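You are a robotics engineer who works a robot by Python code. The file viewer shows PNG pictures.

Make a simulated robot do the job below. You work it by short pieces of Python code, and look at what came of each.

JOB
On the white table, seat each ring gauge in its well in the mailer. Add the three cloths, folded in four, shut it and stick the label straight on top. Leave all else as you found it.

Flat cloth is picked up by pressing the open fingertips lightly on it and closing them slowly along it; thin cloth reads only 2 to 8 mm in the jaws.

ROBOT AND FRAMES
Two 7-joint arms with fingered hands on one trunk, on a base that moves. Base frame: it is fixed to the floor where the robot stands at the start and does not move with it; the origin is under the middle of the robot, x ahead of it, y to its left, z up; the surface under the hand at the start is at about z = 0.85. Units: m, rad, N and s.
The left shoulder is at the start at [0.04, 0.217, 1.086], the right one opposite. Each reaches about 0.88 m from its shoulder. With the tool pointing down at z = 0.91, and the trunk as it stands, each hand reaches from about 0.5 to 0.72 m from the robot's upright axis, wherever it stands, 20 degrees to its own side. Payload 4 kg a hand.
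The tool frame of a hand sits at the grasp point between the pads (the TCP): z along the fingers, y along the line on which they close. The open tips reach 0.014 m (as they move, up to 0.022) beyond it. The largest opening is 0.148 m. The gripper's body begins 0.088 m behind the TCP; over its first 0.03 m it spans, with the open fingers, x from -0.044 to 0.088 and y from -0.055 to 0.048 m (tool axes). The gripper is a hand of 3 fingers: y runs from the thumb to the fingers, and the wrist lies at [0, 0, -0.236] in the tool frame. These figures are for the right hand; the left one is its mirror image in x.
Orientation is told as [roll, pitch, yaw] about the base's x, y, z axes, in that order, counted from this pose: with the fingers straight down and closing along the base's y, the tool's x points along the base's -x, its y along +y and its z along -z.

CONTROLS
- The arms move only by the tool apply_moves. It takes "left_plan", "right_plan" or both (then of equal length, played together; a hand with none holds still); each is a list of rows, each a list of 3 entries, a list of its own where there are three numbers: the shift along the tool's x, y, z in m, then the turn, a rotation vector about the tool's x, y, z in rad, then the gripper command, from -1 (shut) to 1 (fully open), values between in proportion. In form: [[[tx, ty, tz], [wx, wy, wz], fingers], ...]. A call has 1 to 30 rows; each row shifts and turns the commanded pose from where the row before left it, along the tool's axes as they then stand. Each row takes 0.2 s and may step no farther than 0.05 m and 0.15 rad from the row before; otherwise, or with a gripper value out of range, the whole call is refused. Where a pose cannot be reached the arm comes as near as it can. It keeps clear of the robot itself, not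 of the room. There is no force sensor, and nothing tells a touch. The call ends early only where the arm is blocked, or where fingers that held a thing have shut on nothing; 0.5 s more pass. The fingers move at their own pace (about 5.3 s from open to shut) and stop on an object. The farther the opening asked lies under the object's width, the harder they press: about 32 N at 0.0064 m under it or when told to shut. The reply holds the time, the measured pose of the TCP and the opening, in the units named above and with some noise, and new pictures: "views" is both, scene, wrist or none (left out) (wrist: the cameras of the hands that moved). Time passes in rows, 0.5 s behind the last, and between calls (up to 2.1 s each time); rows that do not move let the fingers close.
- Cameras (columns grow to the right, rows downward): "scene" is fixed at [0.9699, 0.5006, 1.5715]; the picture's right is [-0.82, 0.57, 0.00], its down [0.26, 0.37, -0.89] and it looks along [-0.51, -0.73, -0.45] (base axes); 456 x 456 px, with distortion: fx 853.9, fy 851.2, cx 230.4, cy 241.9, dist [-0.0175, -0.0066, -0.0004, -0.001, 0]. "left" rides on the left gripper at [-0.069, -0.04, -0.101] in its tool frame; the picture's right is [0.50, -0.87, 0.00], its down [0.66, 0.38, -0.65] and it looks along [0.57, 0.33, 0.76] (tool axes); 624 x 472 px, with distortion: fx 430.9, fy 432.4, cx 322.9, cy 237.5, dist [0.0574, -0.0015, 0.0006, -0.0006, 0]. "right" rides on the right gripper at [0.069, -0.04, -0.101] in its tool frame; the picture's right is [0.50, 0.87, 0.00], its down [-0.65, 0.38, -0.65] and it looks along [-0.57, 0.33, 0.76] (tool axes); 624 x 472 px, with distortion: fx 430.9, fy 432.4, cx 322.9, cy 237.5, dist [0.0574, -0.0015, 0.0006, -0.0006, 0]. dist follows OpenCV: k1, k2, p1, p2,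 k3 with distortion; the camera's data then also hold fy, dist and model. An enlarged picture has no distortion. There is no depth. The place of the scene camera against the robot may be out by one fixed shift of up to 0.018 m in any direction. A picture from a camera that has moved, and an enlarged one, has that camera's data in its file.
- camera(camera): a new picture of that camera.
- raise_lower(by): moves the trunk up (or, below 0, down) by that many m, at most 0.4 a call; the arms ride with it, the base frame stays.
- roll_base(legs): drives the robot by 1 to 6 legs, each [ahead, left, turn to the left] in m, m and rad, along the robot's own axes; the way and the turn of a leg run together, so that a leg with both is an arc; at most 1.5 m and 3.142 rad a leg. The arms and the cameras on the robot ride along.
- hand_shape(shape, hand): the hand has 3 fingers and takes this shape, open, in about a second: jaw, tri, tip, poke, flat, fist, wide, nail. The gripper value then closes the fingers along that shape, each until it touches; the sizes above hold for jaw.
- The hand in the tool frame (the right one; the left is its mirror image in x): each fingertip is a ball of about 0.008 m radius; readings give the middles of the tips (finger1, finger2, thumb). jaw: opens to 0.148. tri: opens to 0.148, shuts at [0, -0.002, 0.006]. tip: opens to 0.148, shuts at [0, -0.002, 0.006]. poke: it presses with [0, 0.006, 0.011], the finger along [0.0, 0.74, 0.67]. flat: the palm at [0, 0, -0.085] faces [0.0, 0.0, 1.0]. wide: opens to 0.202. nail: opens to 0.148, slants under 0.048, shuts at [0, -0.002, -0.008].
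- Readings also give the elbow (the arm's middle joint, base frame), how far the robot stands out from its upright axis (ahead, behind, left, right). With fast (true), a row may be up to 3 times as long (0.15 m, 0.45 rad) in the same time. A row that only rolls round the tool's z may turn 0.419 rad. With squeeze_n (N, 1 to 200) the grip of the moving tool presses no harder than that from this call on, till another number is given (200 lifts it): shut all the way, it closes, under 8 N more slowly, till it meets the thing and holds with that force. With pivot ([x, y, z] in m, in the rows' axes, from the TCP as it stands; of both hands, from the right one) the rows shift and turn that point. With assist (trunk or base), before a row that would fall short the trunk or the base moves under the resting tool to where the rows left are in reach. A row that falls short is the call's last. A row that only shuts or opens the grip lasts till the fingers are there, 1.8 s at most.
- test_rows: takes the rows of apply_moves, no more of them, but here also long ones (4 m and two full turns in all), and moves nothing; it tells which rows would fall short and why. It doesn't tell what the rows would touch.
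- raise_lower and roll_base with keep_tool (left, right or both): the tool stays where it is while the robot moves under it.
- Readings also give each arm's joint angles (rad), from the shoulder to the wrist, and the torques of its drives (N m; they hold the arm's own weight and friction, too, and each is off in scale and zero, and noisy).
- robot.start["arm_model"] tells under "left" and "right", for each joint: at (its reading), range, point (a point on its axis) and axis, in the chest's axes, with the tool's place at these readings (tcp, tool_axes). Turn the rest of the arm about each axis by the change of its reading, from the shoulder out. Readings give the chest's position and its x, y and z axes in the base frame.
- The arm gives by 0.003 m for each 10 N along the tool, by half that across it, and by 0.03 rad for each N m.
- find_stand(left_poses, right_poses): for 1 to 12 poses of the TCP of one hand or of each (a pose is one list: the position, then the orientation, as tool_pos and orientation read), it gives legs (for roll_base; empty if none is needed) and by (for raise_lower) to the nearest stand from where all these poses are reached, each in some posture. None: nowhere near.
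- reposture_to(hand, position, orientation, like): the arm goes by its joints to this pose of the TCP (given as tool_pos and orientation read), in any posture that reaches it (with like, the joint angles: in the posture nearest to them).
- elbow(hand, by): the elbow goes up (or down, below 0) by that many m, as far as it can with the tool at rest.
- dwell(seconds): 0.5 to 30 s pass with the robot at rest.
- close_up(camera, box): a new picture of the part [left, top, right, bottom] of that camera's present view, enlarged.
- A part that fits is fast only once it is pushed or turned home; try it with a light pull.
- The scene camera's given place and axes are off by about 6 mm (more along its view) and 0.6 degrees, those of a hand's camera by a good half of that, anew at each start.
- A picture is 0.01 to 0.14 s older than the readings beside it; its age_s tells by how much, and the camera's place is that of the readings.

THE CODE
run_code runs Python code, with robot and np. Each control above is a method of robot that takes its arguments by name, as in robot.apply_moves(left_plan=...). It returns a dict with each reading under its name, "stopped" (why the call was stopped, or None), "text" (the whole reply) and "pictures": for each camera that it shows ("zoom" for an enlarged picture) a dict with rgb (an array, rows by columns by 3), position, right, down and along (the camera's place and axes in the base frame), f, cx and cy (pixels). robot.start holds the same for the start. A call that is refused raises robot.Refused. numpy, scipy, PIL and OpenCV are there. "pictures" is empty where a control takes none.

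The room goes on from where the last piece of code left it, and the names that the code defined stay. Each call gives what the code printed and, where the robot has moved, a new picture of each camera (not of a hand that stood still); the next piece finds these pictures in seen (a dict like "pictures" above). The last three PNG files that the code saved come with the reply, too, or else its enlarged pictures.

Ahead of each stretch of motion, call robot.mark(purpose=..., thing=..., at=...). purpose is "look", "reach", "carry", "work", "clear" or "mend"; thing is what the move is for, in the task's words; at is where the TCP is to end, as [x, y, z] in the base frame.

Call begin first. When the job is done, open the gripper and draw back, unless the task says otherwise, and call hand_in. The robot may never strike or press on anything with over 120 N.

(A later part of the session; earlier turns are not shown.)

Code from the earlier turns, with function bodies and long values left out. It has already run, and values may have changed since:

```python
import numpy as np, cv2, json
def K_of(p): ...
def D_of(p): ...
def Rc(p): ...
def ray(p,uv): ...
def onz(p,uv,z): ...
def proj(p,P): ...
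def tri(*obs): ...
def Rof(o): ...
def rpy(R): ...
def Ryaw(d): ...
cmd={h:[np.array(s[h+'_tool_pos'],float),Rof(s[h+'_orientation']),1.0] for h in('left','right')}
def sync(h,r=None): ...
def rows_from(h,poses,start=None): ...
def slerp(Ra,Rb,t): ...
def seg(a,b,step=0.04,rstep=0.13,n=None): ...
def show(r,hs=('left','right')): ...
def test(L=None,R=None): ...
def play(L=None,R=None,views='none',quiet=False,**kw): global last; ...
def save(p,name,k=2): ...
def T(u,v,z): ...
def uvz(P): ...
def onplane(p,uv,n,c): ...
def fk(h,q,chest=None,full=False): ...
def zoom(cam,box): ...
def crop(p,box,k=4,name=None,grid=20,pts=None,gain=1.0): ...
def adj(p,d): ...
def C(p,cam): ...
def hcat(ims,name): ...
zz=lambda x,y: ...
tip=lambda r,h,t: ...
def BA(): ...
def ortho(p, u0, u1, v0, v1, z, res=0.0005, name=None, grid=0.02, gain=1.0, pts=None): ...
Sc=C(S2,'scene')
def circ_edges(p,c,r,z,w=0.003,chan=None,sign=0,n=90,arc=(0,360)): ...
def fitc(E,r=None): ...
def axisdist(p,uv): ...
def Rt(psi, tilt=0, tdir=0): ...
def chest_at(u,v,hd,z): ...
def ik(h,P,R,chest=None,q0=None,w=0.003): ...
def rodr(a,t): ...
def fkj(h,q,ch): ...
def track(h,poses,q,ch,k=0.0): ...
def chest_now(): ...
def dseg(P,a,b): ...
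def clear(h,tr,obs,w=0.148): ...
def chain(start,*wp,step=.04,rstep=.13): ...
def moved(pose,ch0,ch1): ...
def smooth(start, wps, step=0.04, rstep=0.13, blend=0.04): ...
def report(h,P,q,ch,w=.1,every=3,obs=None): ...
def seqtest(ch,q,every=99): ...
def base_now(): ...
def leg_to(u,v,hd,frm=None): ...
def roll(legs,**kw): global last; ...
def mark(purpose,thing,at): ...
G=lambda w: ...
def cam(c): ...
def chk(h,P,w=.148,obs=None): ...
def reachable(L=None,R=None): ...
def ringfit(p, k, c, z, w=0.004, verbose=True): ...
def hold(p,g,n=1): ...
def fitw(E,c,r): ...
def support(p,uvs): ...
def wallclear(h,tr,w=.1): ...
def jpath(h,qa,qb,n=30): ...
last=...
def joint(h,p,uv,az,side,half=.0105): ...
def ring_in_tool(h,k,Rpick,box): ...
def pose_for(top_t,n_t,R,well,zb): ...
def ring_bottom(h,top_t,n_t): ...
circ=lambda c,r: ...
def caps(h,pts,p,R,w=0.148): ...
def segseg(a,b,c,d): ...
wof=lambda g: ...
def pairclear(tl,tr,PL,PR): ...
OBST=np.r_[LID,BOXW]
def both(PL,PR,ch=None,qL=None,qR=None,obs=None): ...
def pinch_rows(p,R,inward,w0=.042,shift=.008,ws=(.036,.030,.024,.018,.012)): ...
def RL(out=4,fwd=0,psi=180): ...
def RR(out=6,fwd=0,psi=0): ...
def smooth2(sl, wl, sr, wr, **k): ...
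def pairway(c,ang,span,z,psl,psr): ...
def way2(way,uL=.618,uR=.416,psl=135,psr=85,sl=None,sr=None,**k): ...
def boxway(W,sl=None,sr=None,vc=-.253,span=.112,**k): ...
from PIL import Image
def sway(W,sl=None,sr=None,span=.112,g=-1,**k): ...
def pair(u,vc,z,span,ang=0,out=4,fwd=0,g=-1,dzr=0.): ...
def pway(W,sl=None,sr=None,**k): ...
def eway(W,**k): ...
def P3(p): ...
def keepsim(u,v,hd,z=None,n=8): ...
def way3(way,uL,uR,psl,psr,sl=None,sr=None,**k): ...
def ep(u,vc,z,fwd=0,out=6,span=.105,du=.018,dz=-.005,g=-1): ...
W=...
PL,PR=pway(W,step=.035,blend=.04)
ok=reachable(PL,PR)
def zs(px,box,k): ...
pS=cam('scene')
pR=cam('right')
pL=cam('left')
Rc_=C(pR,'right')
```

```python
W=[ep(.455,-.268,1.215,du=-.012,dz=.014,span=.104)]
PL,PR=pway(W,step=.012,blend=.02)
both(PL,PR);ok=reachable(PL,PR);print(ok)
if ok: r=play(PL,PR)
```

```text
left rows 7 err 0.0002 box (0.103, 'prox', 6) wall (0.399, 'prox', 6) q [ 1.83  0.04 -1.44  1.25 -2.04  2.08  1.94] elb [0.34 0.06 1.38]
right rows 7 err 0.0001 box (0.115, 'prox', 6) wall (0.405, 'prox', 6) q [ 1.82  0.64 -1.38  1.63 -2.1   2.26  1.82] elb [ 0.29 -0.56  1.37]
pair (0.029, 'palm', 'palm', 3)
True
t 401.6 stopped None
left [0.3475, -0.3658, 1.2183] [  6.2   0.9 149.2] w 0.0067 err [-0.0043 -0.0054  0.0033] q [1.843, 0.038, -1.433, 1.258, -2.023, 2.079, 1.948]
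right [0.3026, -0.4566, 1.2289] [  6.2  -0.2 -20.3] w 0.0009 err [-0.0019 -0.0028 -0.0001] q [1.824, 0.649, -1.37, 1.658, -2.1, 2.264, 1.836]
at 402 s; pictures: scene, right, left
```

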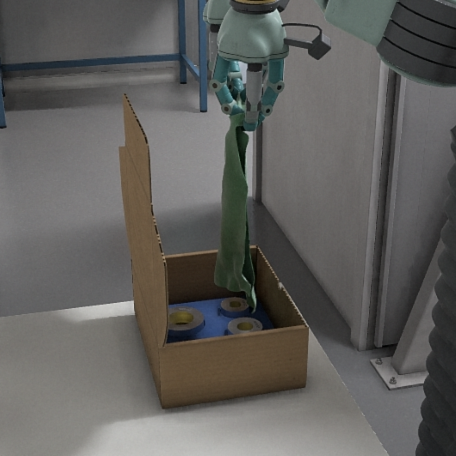

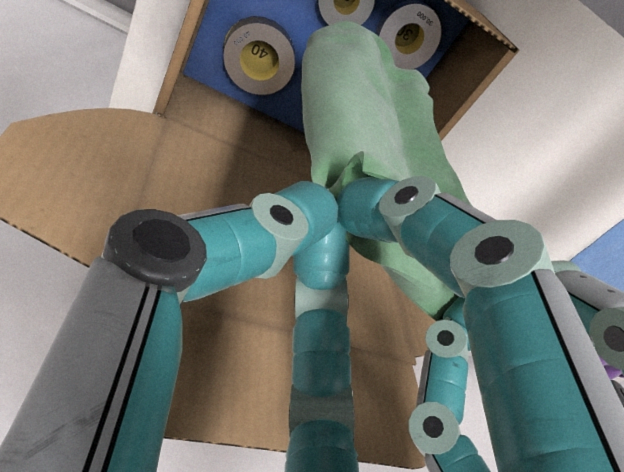

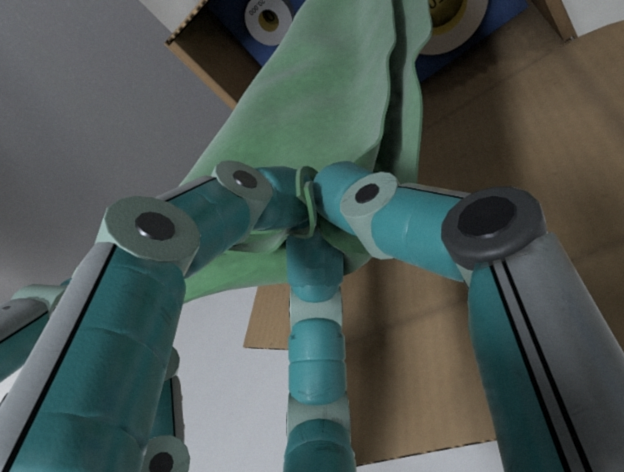

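```python
pS=cam('scene');pR=cam('right');pL=cam('left');Rc_=C(pR,'right');Lc=C(pL,'left')
hcat([crop(pS,(190,250,330,350),6,gain=1.5,grid=10),crop(pR,(280,0,560,200),3,gain=1.3)],'h1')
```

```text
at 402 s; pictures: h1.png
```

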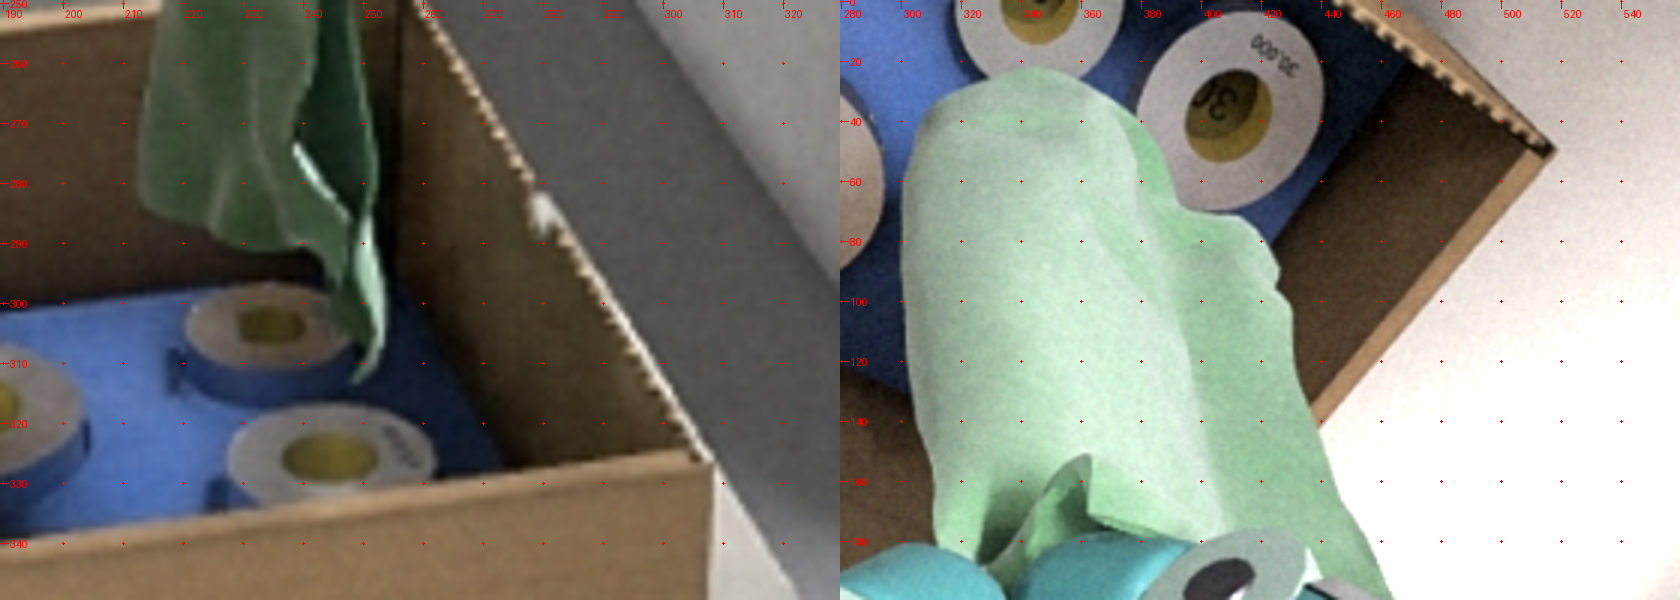

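```python
for a,b in [((249,313),(425,92)),((214,284),(303,50)),((247,308),(425,92))]:
    X,e=tri((Sc,a),(Rc_,b));print(P3(X),np.round(e,4))
for px in [(345,22),(390,68),(425,90),(303,50)]: print(px,[P3(onz(Rc_,px,z)) for z in (.94,.96)])
print(uvz(last['left_tool_pos']),uvz(last['right_tool_pos']))
```

```text
[0.465, -0.171, 0.953] [0.001 0.001]
[0.489, -0.285, 0.94] [0.0004 0.0004]
[0.465, -0.175, 0.959] [0.0027 0.0027]
(345, 22) [[0.452, -0.265, 0.94], [0.448, -0.271, 0.96]]
(390, 68) [[0.465, -0.208, 0.94], [0.46, -0.217, 0.96]]
(425, 90) [[0.466, -0.165, 0.94], [0.461, -0.176, 0.96]]
(303, 50) [[0.489, -0.285, 0.94], [0.483, -0.29, 0.96]]
[ 0.4528 -0.2225  1.2183] [ 0.4422 -0.3233  1.2289]
at 402 s; pictures: none, as the robot has not moved
```

```python
W=[ep(.424,-.266,1.175,du=-.012,dz=.014),ep(.42,-.266,1.148,du=-.012,dz=.014),ep(.445,-.265,1.12,du=-.008,dz=.012),ep(.495,-.262,1.068,du=0,dz=.008),ep(.53,-.258,1.015,du=0,dz=.004,fwd=3),ep(.525,-.254,.975,du=0,dz=.002,fwd=3),ep(.492,-.25,.948,du=0,dz=0)]
PL,PR=pway(W,step=.022,blend=.012)
both(PL,PR);ok=reachable(PL,PR);print(ok)
if ok:
    mark('work','green cloth',T(.455,-.2,.905))
    r=play(PL,PR)
    z1=zoom('scene',[150,230,330,410]); Image.fromarray(z1['rgb']).resize((912,912)).save('z1.png')
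```

```text
left rows 19 err 0.0002 box (0.024, 'palm', 13) wall (0.328, 'prox', 13) q [ 1.36  0.07 -1.55  1.19 -2.23  1.68  2.01] elb [0.35 0.06 1.21]
right rows 19 err 0.0002 box (0.021, 'prox', 13) wall (0.321, 'prox', 13) q [ 1.27  0.55 -1.4   1.5  -2.31  1.77  1.94] elb [ 0.3  -0.53  1.19]
pair (0.03, 'palm', 'palm', 18)
True
t 406.8 stopped None
left [0.3916, -0.3601, 0.9503] [  5.9   1.1 149.6] w 0.0067 err [-0.0013 -0.0042  0.0023] q [1.36, 0.068, -1.541, 1.208, -2.248, 1.693, 2.016]
right [0.3545, -0.4572, 0.9493] [  6.2  -0.1 -20.5] w 0.0009 err [-0.002  -0.0028  0.0013] q [1.276, 0.571, -1.41, 1.527, -2.309, 1.77, 1.962]
at 407 s; pictures: scene, right, left, z1.png
```

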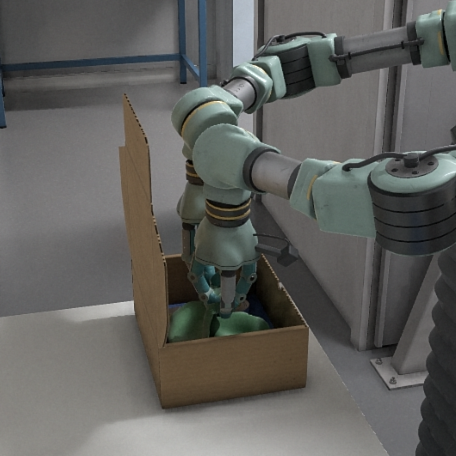

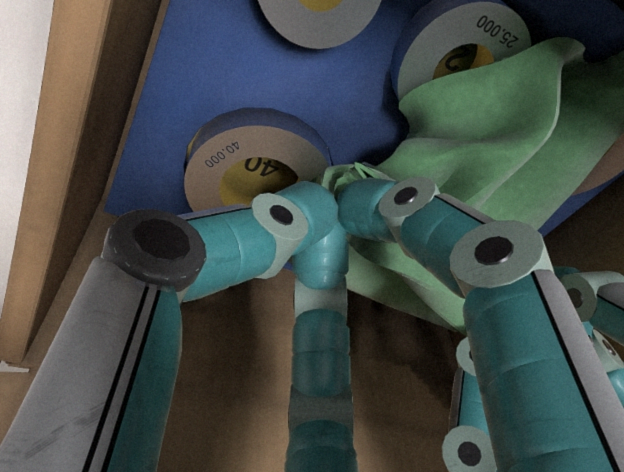

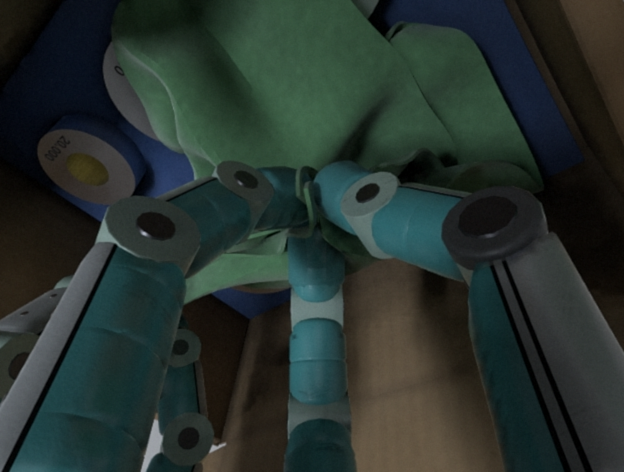

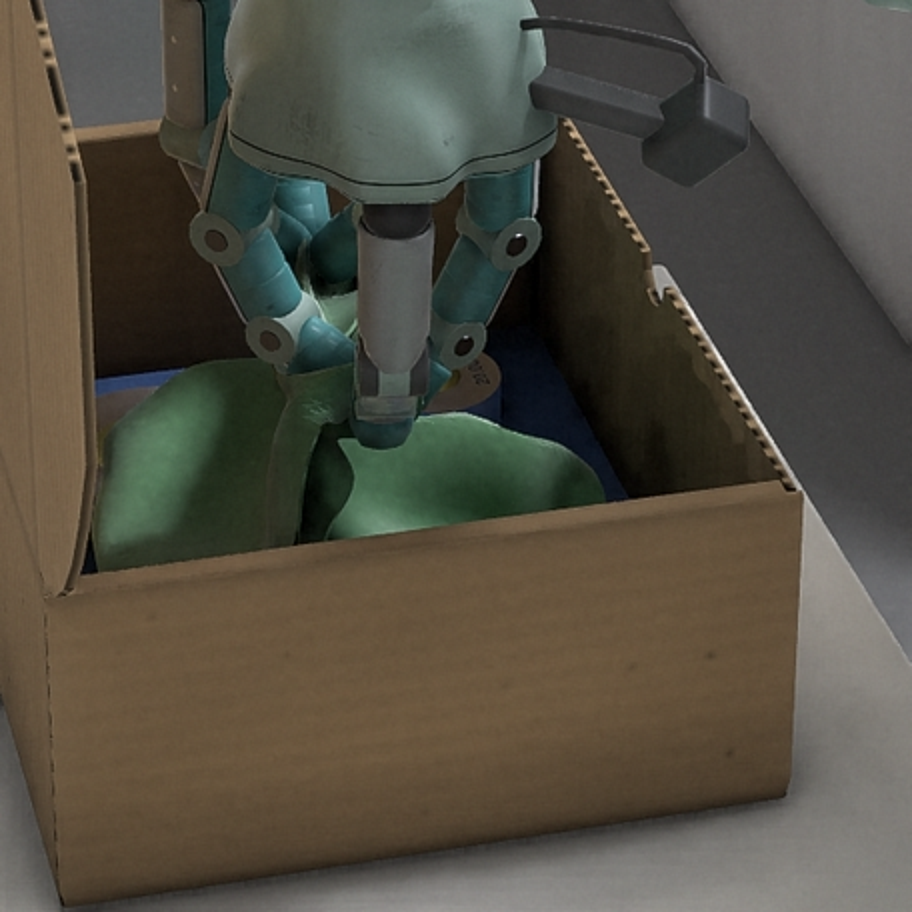

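```python
pL=seen['left'];pR=seen['right'];Lc=C(pL,'left');Rc_=C(pR,'right')
hcat([ortho(Lc,.39,.61,-.38,-.12,.885,res=.00035,gain=2,grid=.02),ortho(Rc_,.39,.61,-.38,-.12,.885,res=.00035,gain=1.6,grid=.02)],'o1')
zr=zoom('right',[330,0,624,250]);Image.fromarray(np.clip(zr['rgb']*1.7,0,255).astype(np.uint8)).resize((1176,1000)).save('z1.png')
zl=zoom('left',[80,0,560,230]);Image.fromarray(np.clip(zl['rgb']*2.3,0,255).astype(np.uint8)).resize((1440,690)).save('z2.png')
```

```text
at 407 s; pictures: o1.png, z1.png, z2.png
```

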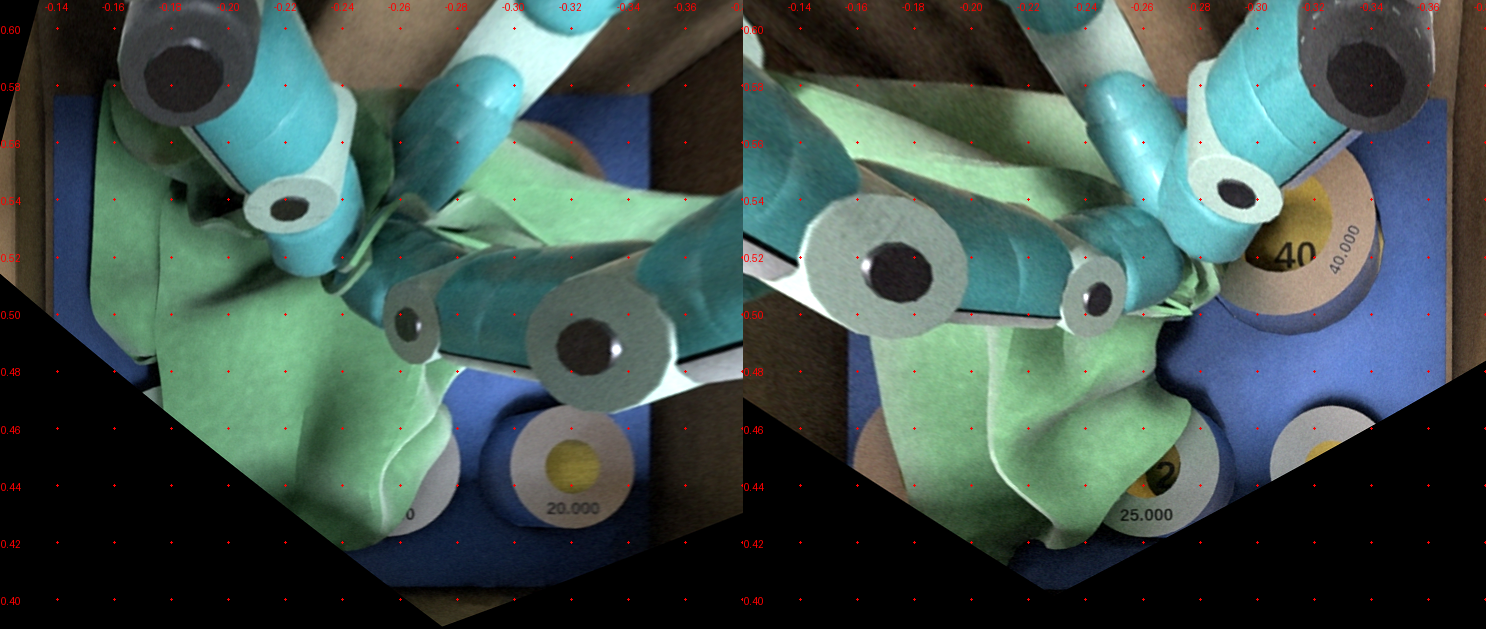

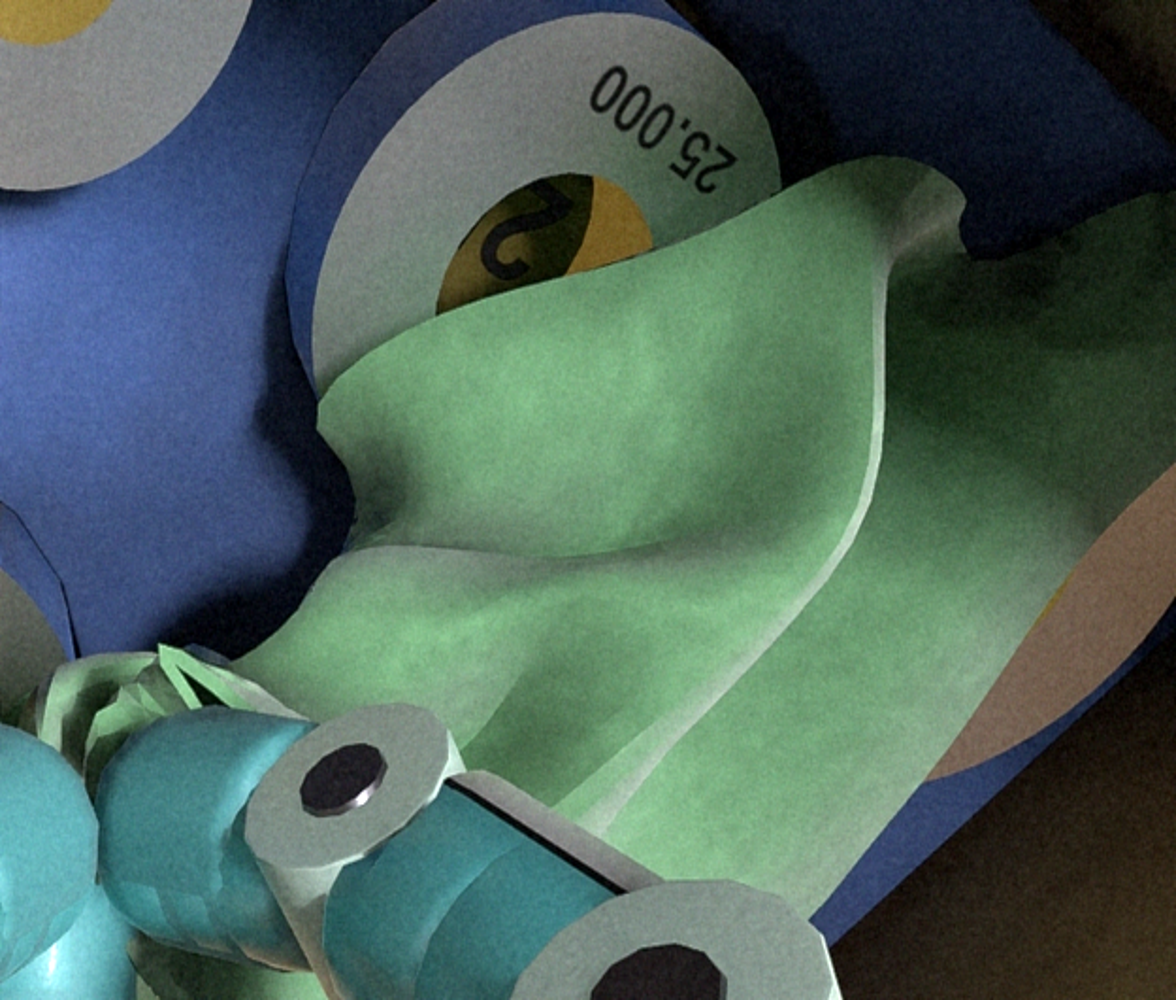

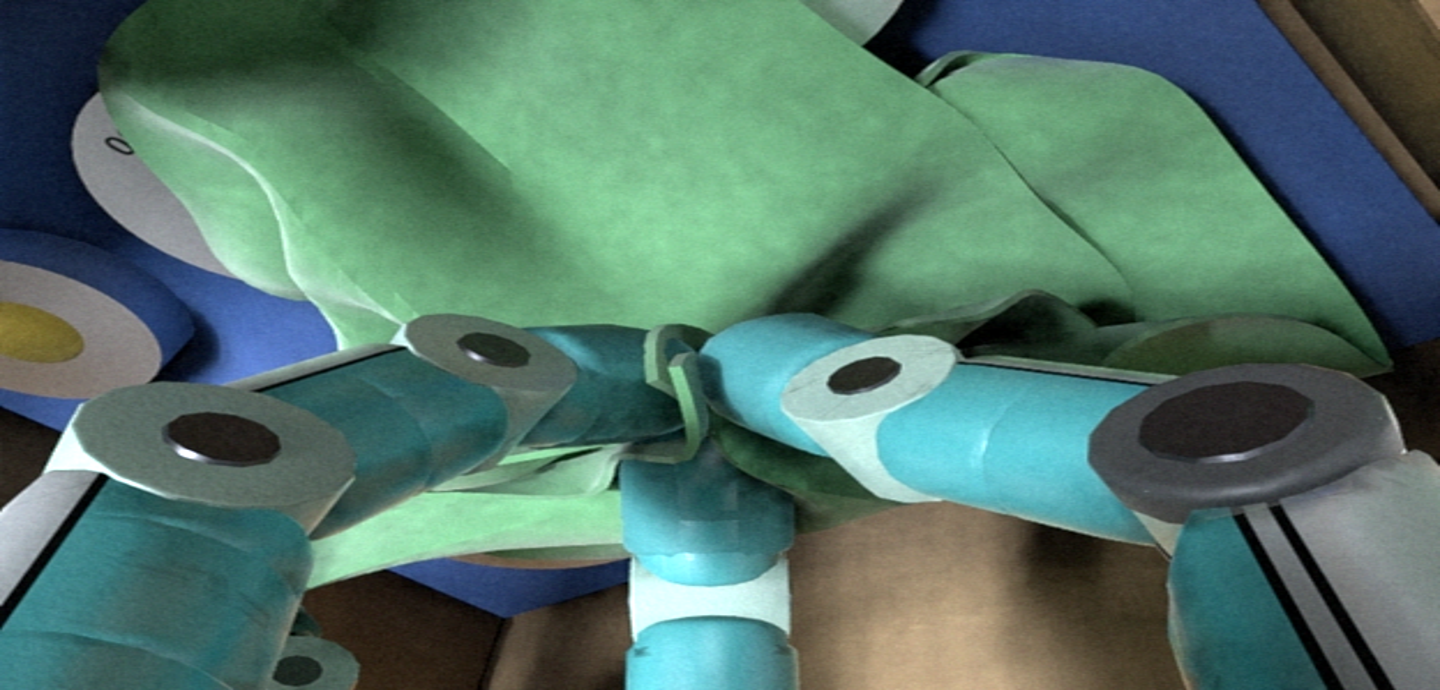

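```python
W=[ep(.50,-.252,1.05,du=0,dz=.004),ep(.47,-.25,1.20,du=0,dz=.008),ep(.44,-.23,1.275,du=0,dz=.008),ep(.405,-.15,1.275,du=0,dz=.008)]
PL,PR=pway(W,step=.035,blend=.04)
both(PL,PR);ok=reachable(PL,PR);print(ok)
if ok:
    mark('mend','green cloth',T(.67,.1,.89))
    r=play(PL,PR)
```

```text
left rows 15 err 0.0 box (0.044, 'fing', 0) wall (0.356, 'prox', 3) q [ 1.93  0.37 -1.38  1.61 -1.96  2.21  1.94] elb [0.31 0.17 1.42]
right rows 15 err 0.0 box (0.045, 'fing', 0) wall (0.35, 'prox', 3) q [ 1.9   0.37 -1.29  1.6  -2.07  2.33  2.06] elb [ 0.32 -0.47  1.41]
pair (0.03, 'palm', 'palm', 4)
True
t 410.4 stopped None
left [0.3437, -0.2346, 1.2774] [  6.1   1.2 149.5] w 0.0067 err [-0.0023 -0.0026  0.0024] q [1.957, 0.37, -1.388, 1.616, -1.93, 2.189, 1.963]
right [0.307, -0.3332, 1.2836] [  5.9  -0.1 -20.5] w 0.0009 err [-0.0026 -0.0028  0.0006] q [1.902, 0.38, -1.283, 1.621, -2.072, 2.342, 2.065]
at 411 s; pictures: scene, right, left
```

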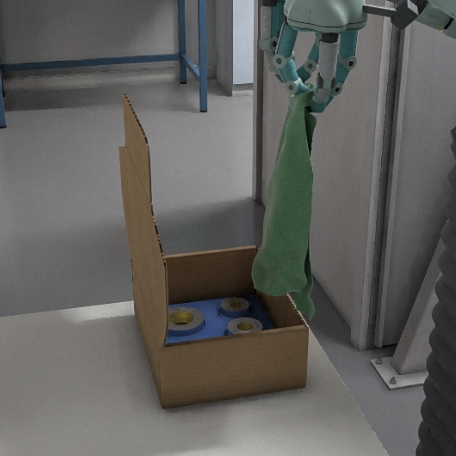

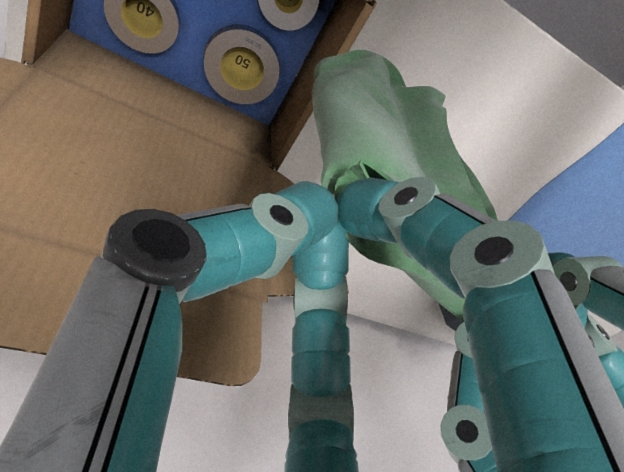

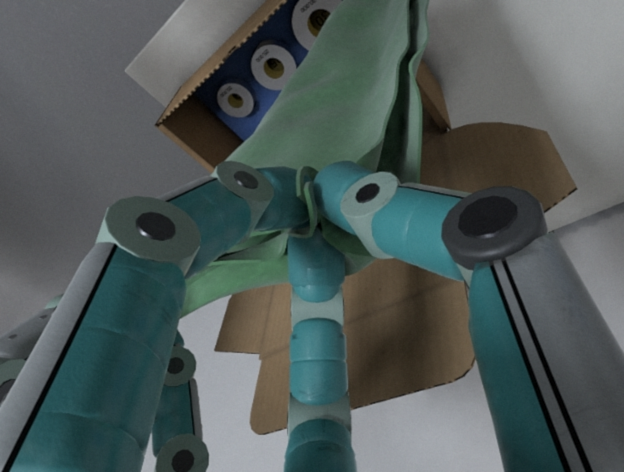

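```python
r=roll([leg_to(-.125,.10,0)])
vc=(uvz(cmd['left'][0])[1]+uvz(cmd['right'][0])[1])/2;print(vc)
W=[ep(.285,.10,1.19,du=0,dz=.006),ep(.285,.10,.93,du=.005,dz=.004),ep(.33,.10,.892,du=.012,dz=0),ep(.455,.10,.888,du=.015,dz=0)]
PL,PR=pway(W,step=.035,blend=.03)
both(PL,PR);ok=reachable(PL,PR);print(ok)
if ok: r=play(PL,PR)
```

```text
t 416.3 stopped None base [-0.124   0.0958  0.    ] hd -0.02134593857794517 [-0.0831, 0.1329, -0.349] chest [-0.1169  0.0956  1.2857]
left [0.3354 0.142  1.2773] [  5.9015   1.0886 169.7847]
right [0.3349 0.0368 1.2832] [ 6.0161 -0.1146 -0.3265]
0.08937973134266784
left rows 19 err 0.0 box (0.208, 'palm', 18) wall (0.399, 'prox', 18) q [ 1.27  0.25 -1.57  1.13 -2.2   1.56  1.83] elb [0.26 0.37 1.18]
right rows 19 err 0.0 box (0.091, 'wrist', 18) wall (0.378, 'prox', 18) q [ 1.22  0.19 -1.42  1.02 -2.34  1.65  1.88] elb [ 0.26 -0.16  1.16]
pair (0.03, 'palm', 'palm', 0)
True
t 422.2 stopped None
left [0.4793, -0.0146, 0.8883] [  6.    1.1 149.7] w 0.0067 err [-0.0003  0.0002  0.0003] q [1.269, 0.26, -1.553, 1.168, -2.218, 1.566, 1.847]
right [0.4569, -0.1172, 0.8883] [  6.   -0.1 -20.1] w 0.0009 err [-0.0004  0.0013  0.0003] q [1.222, 0.201, -1.428, 1.056, -2.335, 1.653, 1.909]
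at 423 s; pictures: scene, right, left
```

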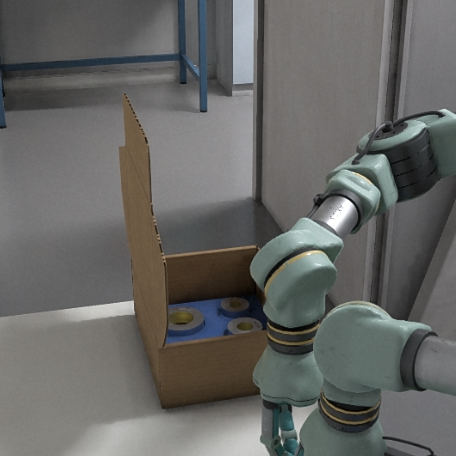

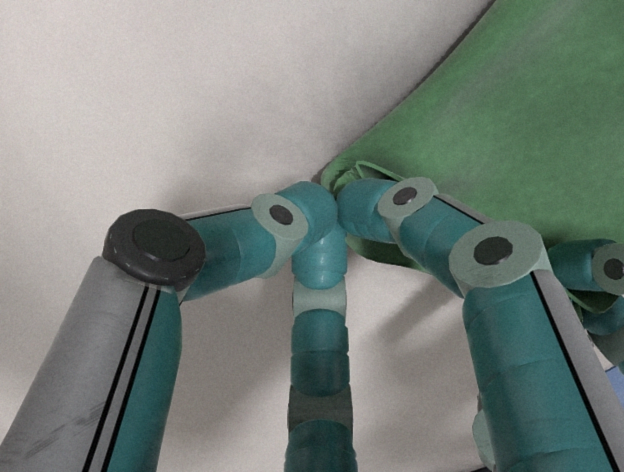

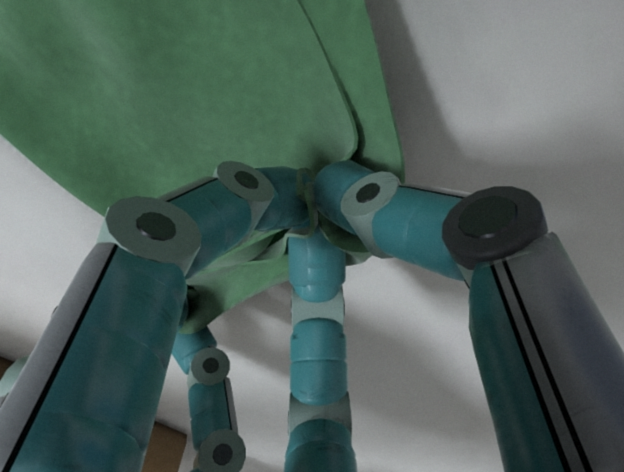

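```python
def ridesim(u,v,hd=0,n=8,q=None,P=None):
    ch0=chest_now();c0=uvz(ch0[0]);out=[]
    for i in range(1,n+1):
        t=i/n;ch=chest_at(c0[0]+(u+.007-c0[0])*t,c0[1]+(v-c0[1])*t,hd*t,c0[2]);row=[]
        for h in('left','right'):
            ps=moved(cmd[h],ch0,ch);tr=track(h,[ps],last[h+'_joint angles'],ch)
            row.append(clear(h,tr,OBST,wof(cmd[h][2]))[:2])
        out.append(row)
    return out
for v in(.10,.13,.16): print(v,[(a[1]) for a in ridesim(.075,v)])
```

```text
0.1 [(0.07, 'wrist'), (0.051, 'wrist'), (0.035, 'wrist'), (0.023, 'wrist'), (0.017, 'fore'), (0.002, 'fore'), (-0.009, 'fore'), (-0.014, 'fore')]
0.13 [(0.072, 'wrist'), (0.056, 'wrist'), (0.044, 'wrist'), (0.038, 'wrist'), (0.029, 'fore'), (0.016, 'fore'), (0.004, 'fore'), (-0.004, 'fore')]
0.16 [(0.074, 'wrist'), (0.061, 'wrist'), (0.054, 'wrist'), (0.052, 'wrist'), (0.042, 'fore'), (0.031, 'fore'), (0.02, 'fore'), (0.008, 'fore1')]
at 423 s; pictures: none, as the robot has not moved
```

```python
print([(a[1]) for a in ridesim(-.005,.115)])
r=roll([leg_to(-.005,.115,0)])
W=[ep(.585,.122,.94,du=.012,dz=0,fwd=3),ep(.59,.124,1.0,du=.008,dz=.002,fwd=3),ep(.55,.124,1.0,du=.008,dz=.002,fwd=1),ep(.49,.124,.96,du=.008,dz=0),ep(.455,.124,.935,du=.008,dz=0)]
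PL,PR=pway(W,step=.025,blend=.015)
both(PL,PR);ok=reachable(PL,PR);print(ok)
if ok:
    mark('work','green cloth',T(.42,.17,.875))
    r=play(PL,PR,views='wrist')
    pL=r['pictures']['left'];pR=r['pictures']['right'];Lc=C(pL,'left');Rc_=C(pR,'right')
    hcat([ortho(Lc,.33,.63,.0,.26,.854,res=.0004,gain=1.8,grid=.02),ortho(Rc_,.33,.63,.0,.26,.854,res=.0004,gain=1.5,grid=.02)],'o1')
```

```text
[(0.079, 'wrist'), (0.068, 'wrist'), (0.059, 'wrist'), (0.05, 'wrist'), (0.043, 'wrist'), (0.038, 'wrist'), (0.036, 'wrist'), (0.031, 'fore')]
t 425.1 stopped None base [-0.0027  0.1201  0.    ] hd -0.010599721437923697 [0.0391, 0.1136, -0.357] chest [0.0043 0.1166 1.2857]
left [0.5753 0.1726 0.887 ] [  6.0734   0.974  170.0712]
right [0.5898 0.0689 0.8868] [6.0161 0.     0.1892]
left rows 13 err 0.0002 box (0.183, 'palm', 2) wall (0.268, 'prox', 4) q [ 1.3   0.45 -1.57  1.8  -2.34  1.7   2.24] elb [0.37 0.47 1.19]
right rows 13 err 0.0001 box (0.036, 'fore', 0) wall (0.252, 'prox', 4) q [ 1.21  0.41 -1.44  1.76 -2.44  1.82  2.32] elb [ 0.37 -0.22  1.17]
pair (0.03, 'palm', 'palm', 0)
True
t 428.3 stopped None
left [0.486, 0.0077, 0.9362] [  5.8   1.3 149.6] w 0.0067 err [-0.002   0.      0.0012] q [1.3, 0.456, -1.567, 1.824, -2.342, 1.702, 2.25]
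right [0.4579, -0.093, 0.9357] [  6.   -0.2 -20.1] w 0.0009 err [-0.0011  0.0006  0.0007] q [1.223, 0.405, -1.454, 1.768, -2.443, 1.82, 2.334]
at 428 s; pictures: scene, right, left, o1.png
```

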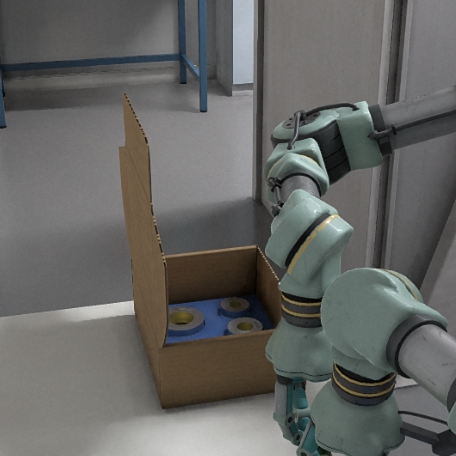

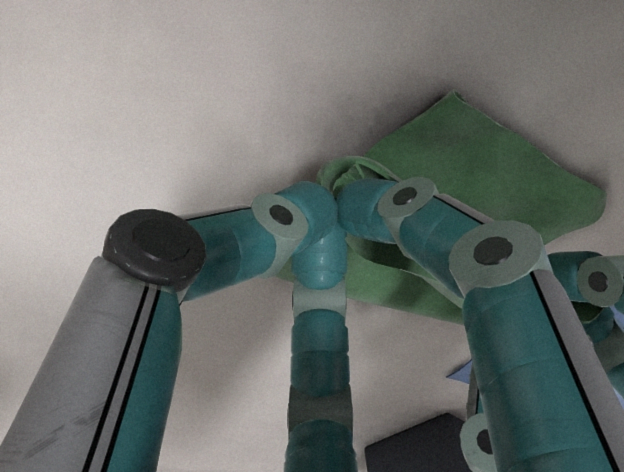

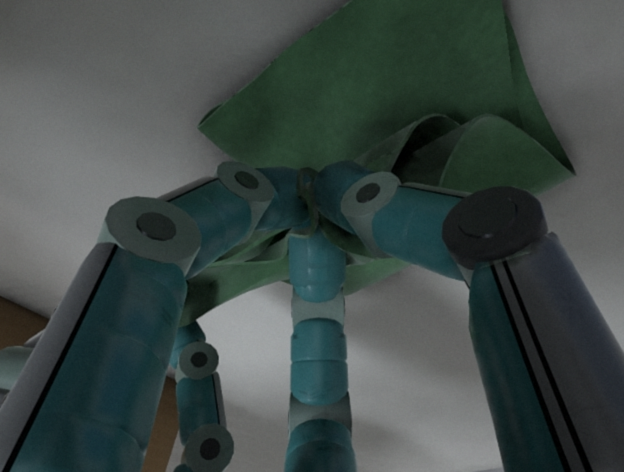

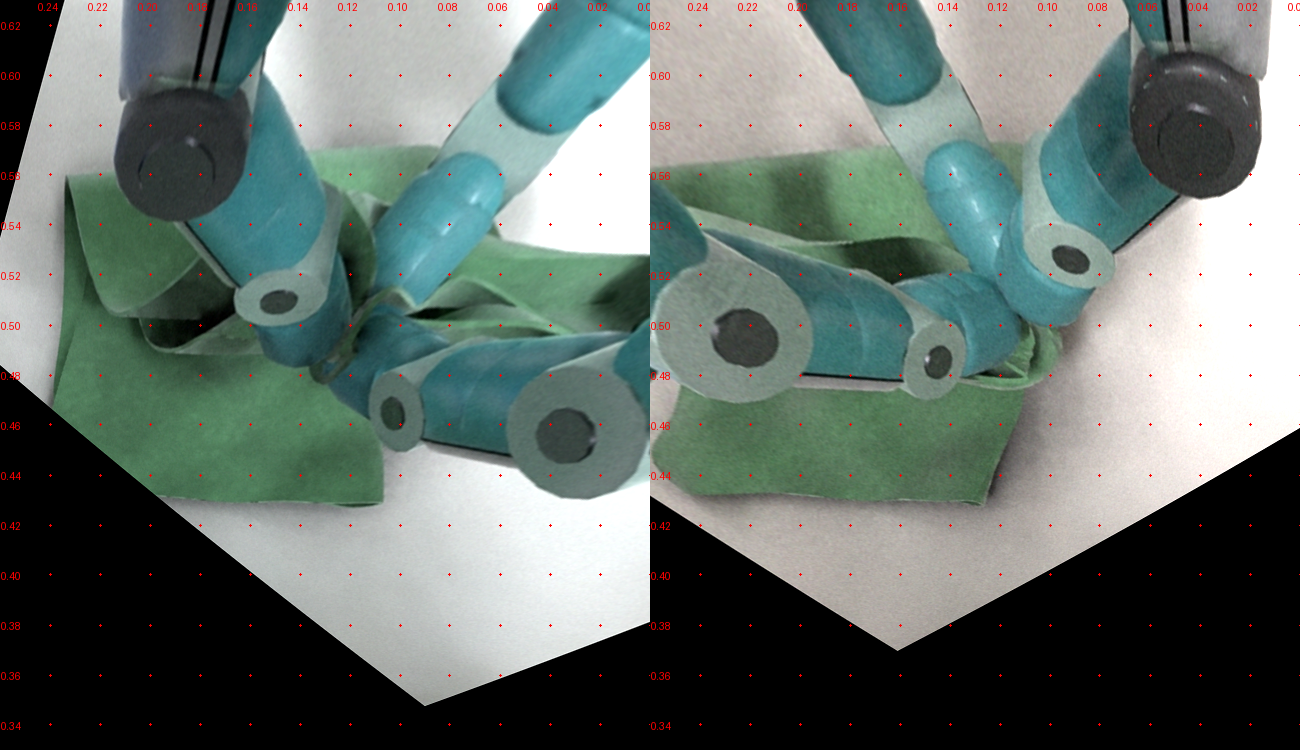

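```python
W=[((T(.448,.215,.905),RL(6,0,166),-1),(T(.458,.108,.903),RR(6,0,-4),-1)),((T(.446,.226,.873),RL(5,0,164),-1),(T(.457,.116,.873),RR(5,0,-6),-1))]
PL,PR=pway(W,step=.018,blend=.01)
r=play(PL,PR,views='wrist');a=r['pictures']
hcat([crop(a['left'],(0,0,624,472),1,gain=2,grid=0),crop(a['right'],(0,0,624,472),1,gain=1.7,grid=0)],'h1')
g=G(.04)
mark('clear','green cloth',T(.48,.2,.97))
W=[((T(.446,.228,.915),RL(5,0,164),g),(T(.457,.113,.915),RR(5,0,-6),g)),((T(.49,.235,.975),RL(5,0,165),g),(T(.50,.085,.975),RR(5,0,0),g))]
PL,PR=pway(W,step=.03)
both(PL,PR)
r=play(hold(cmd['left'],g,2)+PL,hold(cmd['right'],g,2)+PR,views='wrist')
pL=r['pictures']['left'];pR=r['pictures']['right'];Lc=C(pL,'left');Rc_=C(pR,'right')
hcat([ortho(Lc,.38,.64,.04,.30,.858,res=.0004,gain=1.8,grid=.02),ortho(Rc_,.38,.64,.04,.30,.858,res=.0004,gain=1.5,grid=.02)],'o1')
```

```text
t 430.0 stopped None
left [0.494, 0.0573, 0.8744] [  4.7   1.5 143.6] w 0.0067 err [-0.0027  0.0001  0.0014] q [1.199, 0.557, -1.625, 1.817, -2.391, 1.581, 2.115]
right [0.4677, -0.048, 0.8782] [  5.1   0.4 -26.3] w 0.0009 err [-0.0012  0.0018  0.0052] q [1.117, 0.267, -1.48, 1.625, -2.543, 1.773, 2.464]
left rows 5 err 0.0 box (0.244, 'prox', 4) wall (0.368, 'prox', 4) q [ 1.4   0.55 -1.57  1.73 -2.22  1.72  1.97] elb [0.36 0.5  1.23]
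right rows 5 err 0.0 box (0.105, 'fore1', 4) wall (0.348, 'prox', 4) q [ 1.32  0.33 -1.44  1.59 -2.37  1.86  2.22] elb [ 0.38 -0.19  1.2 ]
pair (0.034, 'palm', 'palm', 0)
t 433.5 stopped None
left [0.5392, 0.0515, 0.9757] [  4.7   1.5 144.7] w 0.0409 err [-0.0019  0.0011  0.0007] q [1.4, 0.567, -1.559, 1.773, -2.236, 1.73, 1.983]
right [0.4976, -0.0929, 0.9758] [  4.8   0.1 -20.5] w 0.0418 err [-0.0008  0.0008  0.0008] q [1.326, 0.33, -1.44, 1.616, -2.377, 1.878, 2.239]
at 433 s; pictures: scene, right, left, h1.png, o1.png
```

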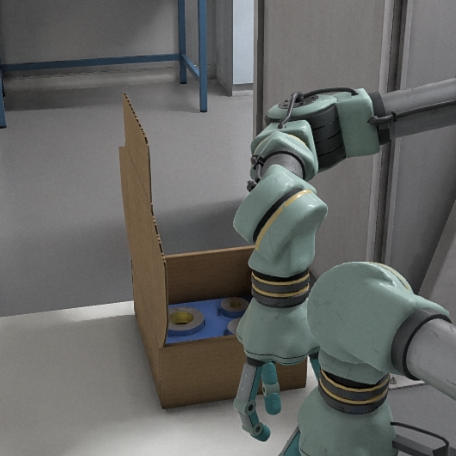

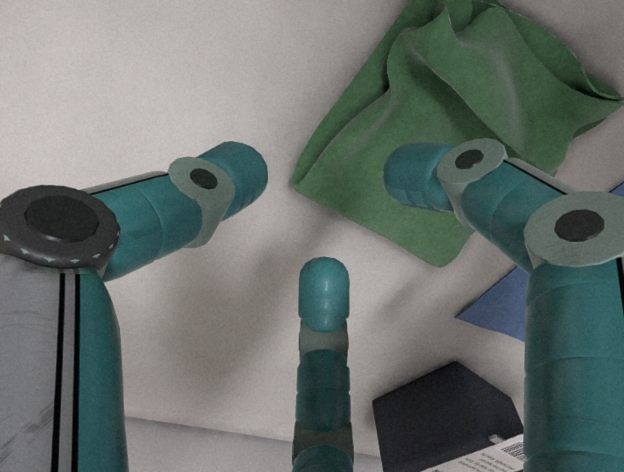

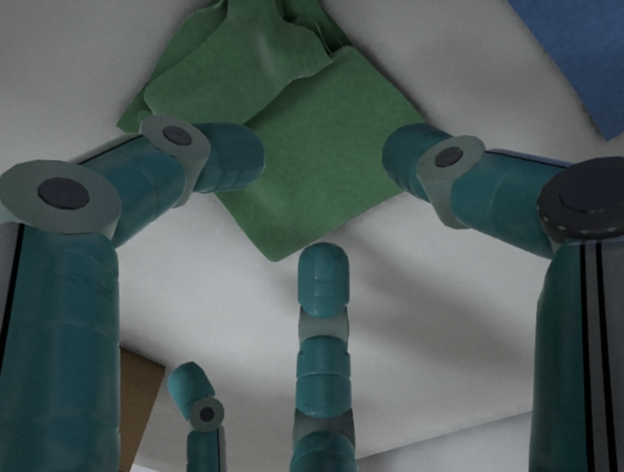

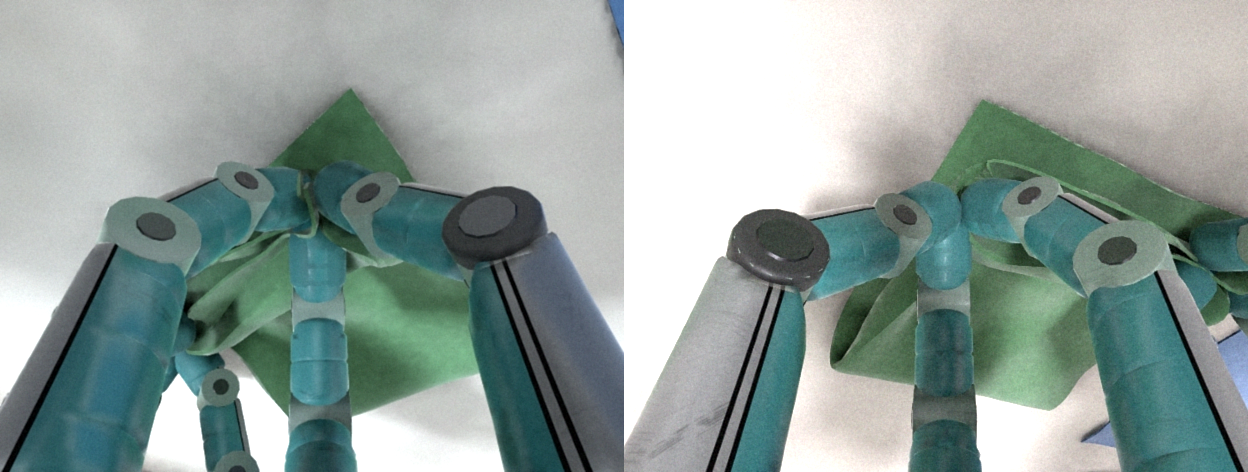

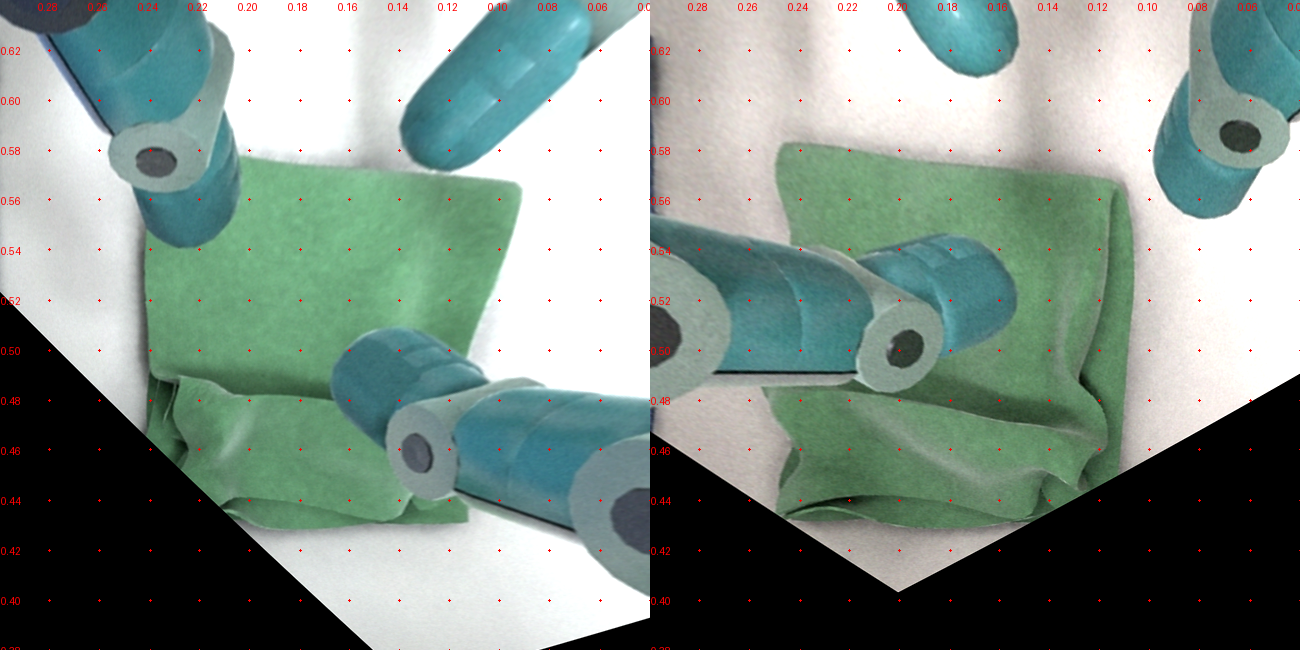

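```python
g=G(.048)
A=pair(.543,.172,.905,.122,-4.7,out=4,fwd=-6,g=g);B=pair(.543,.172,.8655,.122,-4.7,out=4,fwd=-6,g=g)
PL,PR=pway([A,B],step=.025,blend=.015)
both(PL,PR);ok=reachable(PL,PR)
if ok:
    mark('reach','green cloth',B[0][0])
    r=play(PL,PR,views='wrist');print(uvz(r['left_tool_pos']),uvz(r['right_tool_pos']))
```

```text
left rows 7 err 0.0 box (0.241, 'prox', 1) wall (0.288, 'wrist', 5) q [ 1.24  0.34 -1.58  1.15 -2.17  1.63  1.82] elb [0.37 0.43 1.17]
right rows 7 err 0.0 box (0.073, 'fore', 5) wall (0.301, 'wrist', 6) q [ 1.18  0.12 -1.46  1.06 -2.34  1.71  2.05] elb [ 0.38 -0.11  1.15]
pair (0.04, 'palm', 'palm', 6)
t 435.4 stopped None
left [0.5938, 0.0283, 0.8684] [  4.   -5.6 154.9] w 0.0487 err [-0.0009  0.0001  0.0029] q [1.248, 0.358, -1.581, 1.196, -2.183, 1.634, 1.841]
right [0.5422, -0.0813, 0.867] [  3.8   5.8 -24.9] w 0.049 err [-0.001   0.0011  0.0015] q [1.183, 0.122, -1.466, 1.086, -2.346, 1.721, 2.079]
[0.5471 0.2326 0.8684] [0.5367 0.1119 0.867 ]
at 435 s; pictures: scene, right, left
```

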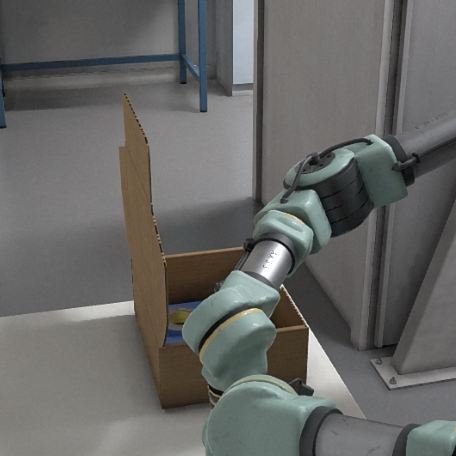

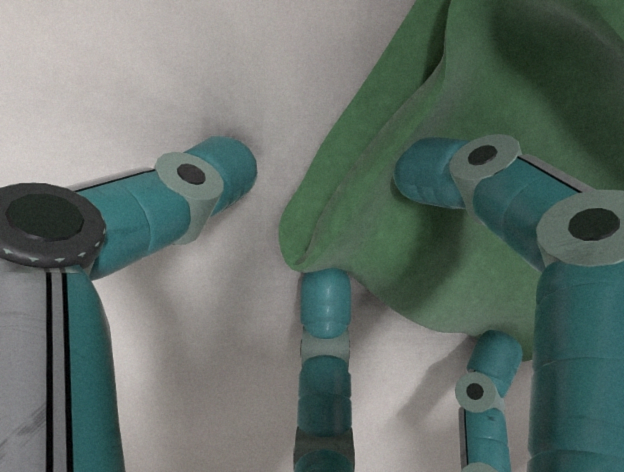

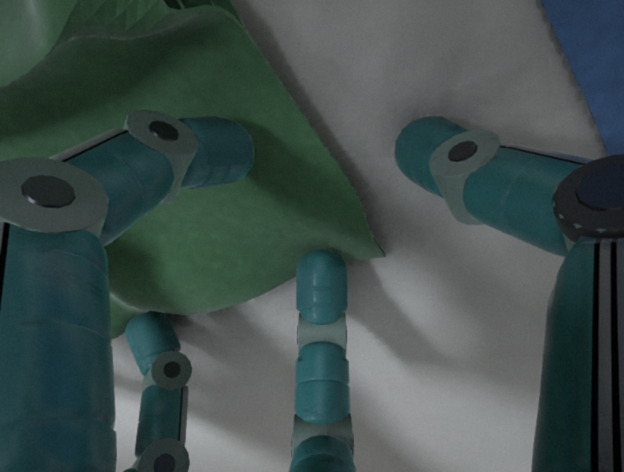

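```python
A=pair(.549,.172,.885,.122,-4.7,out=4,fwd=-6,g=g);A2=pair(.557,.171,.88,.122,-4.7,out=4,fwd=-6,g=g);B=pair(.557,.171,.8645,.122,-4.7,out=4,fwd=-6,g=g)
PL,PR=pway([A,A2,B],step=.014,blend=.004)
r=play(PL,PR,views='wrist');a=r['pictures'];print(uvz(r['left_tool_pos']),uvz(r['right_tool_pos']))
Cc=pair(.540,.172,.8645,.102,-4.7,out=5,fwd=-6)
mark('work','green cloth',Cc[0][0])
r=play(seg(cmd['left'],Cc[0],n=8)+hold(Cc[0],-1,3),seg(cmd['right'],Cc[1],n=8)+hold(Cc[1],-1,3));print(r['left_fingertips'],r['right_fingertips'])
mark('carry','green cloth',T(.55,-.2,.9))
PL,PR=pway([pair(.538,.172,.90,.10,-4,out=6,fwd=-3)],step=.015)
r=play(PL,PR,views='wrist')
hcat([crop(a['left'],(150,40,500,360),2,gain=2,grid=0),crop(a['right'],(150,40,500,360),2,gain=1.6,grid=0)],'h0')
hcat([crop(r['pictures']['left'],(150,0,500,360),2,gain=2,grid=0),crop(r['pictures']['right'],(150,0,500,360),2,gain=1.6,grid=0)],'h1')
```

```text
t 436.9 stopped None
left [0.6068, 0.023, 0.8669] [  3.8  -5.7 154.9] w 0.0487 err [-0.0007  0.0006  0.0024] q [1.255, 0.319, -1.585, 1.1, -2.166, 1.632, 1.785]
right [0.5557, -0.0875, 0.8668] [  3.8   5.7 -24.9] w 0.0493 err [-0.0003  0.0006  0.0023] q [1.194, 0.093, -1.464, 0.991, -2.327, 1.707, 2.021]
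[0.5611 0.2321 0.8669] [0.5515 0.1107 0.8668]
t 439.8 stopped None
left [0.5869, 0.0196, 0.8672] [  5.1  -5.8 154.9] w 0.0 err [-0.0008 -0.0006  0.0027] q [1.239, 0.351, -1.571, 1.203, -2.176, 1.625, 1.857]
right [0.5444, -0.0704, 0.8662] [  5.2   5.7 -24.8] w 0.0035 err [-0.0002  0.0019  0.0017] q [1.175, 0.113, -1.456, 1.089, -2.34, 1.7, 2.093]
[[-0.0081, 0.0038, 0.0051], [0.0087, 0.0038, 0.0063], [-0.0006, -0.0053, 0.005]] [[0.0089, 0.0065, 0.0041], [-0.0108, 0.0079, 0.0059], [-0.0001, -0.0044, 0.005]]
t 441.0 stopped None
left [0.5839, 0.0208, 0.901] [  6.1  -2.9 155.9] w 0.0 err [-0.0009  0.0006  0.001 ] q [1.278, 0.415, -1.548, 1.36, -2.203, 1.639, 1.957]
right [0.5433, -0.0694, 0.9005] [  6.1   2.9 -24.2] w 0.0035 err [-0.0004  0.0015  0.0005] q [1.216, 0.168, -1.447, 1.246, -2.363, 1.73, 2.169]
at 441 s; pictures: scene, right, left, h0.png, h1.png
```

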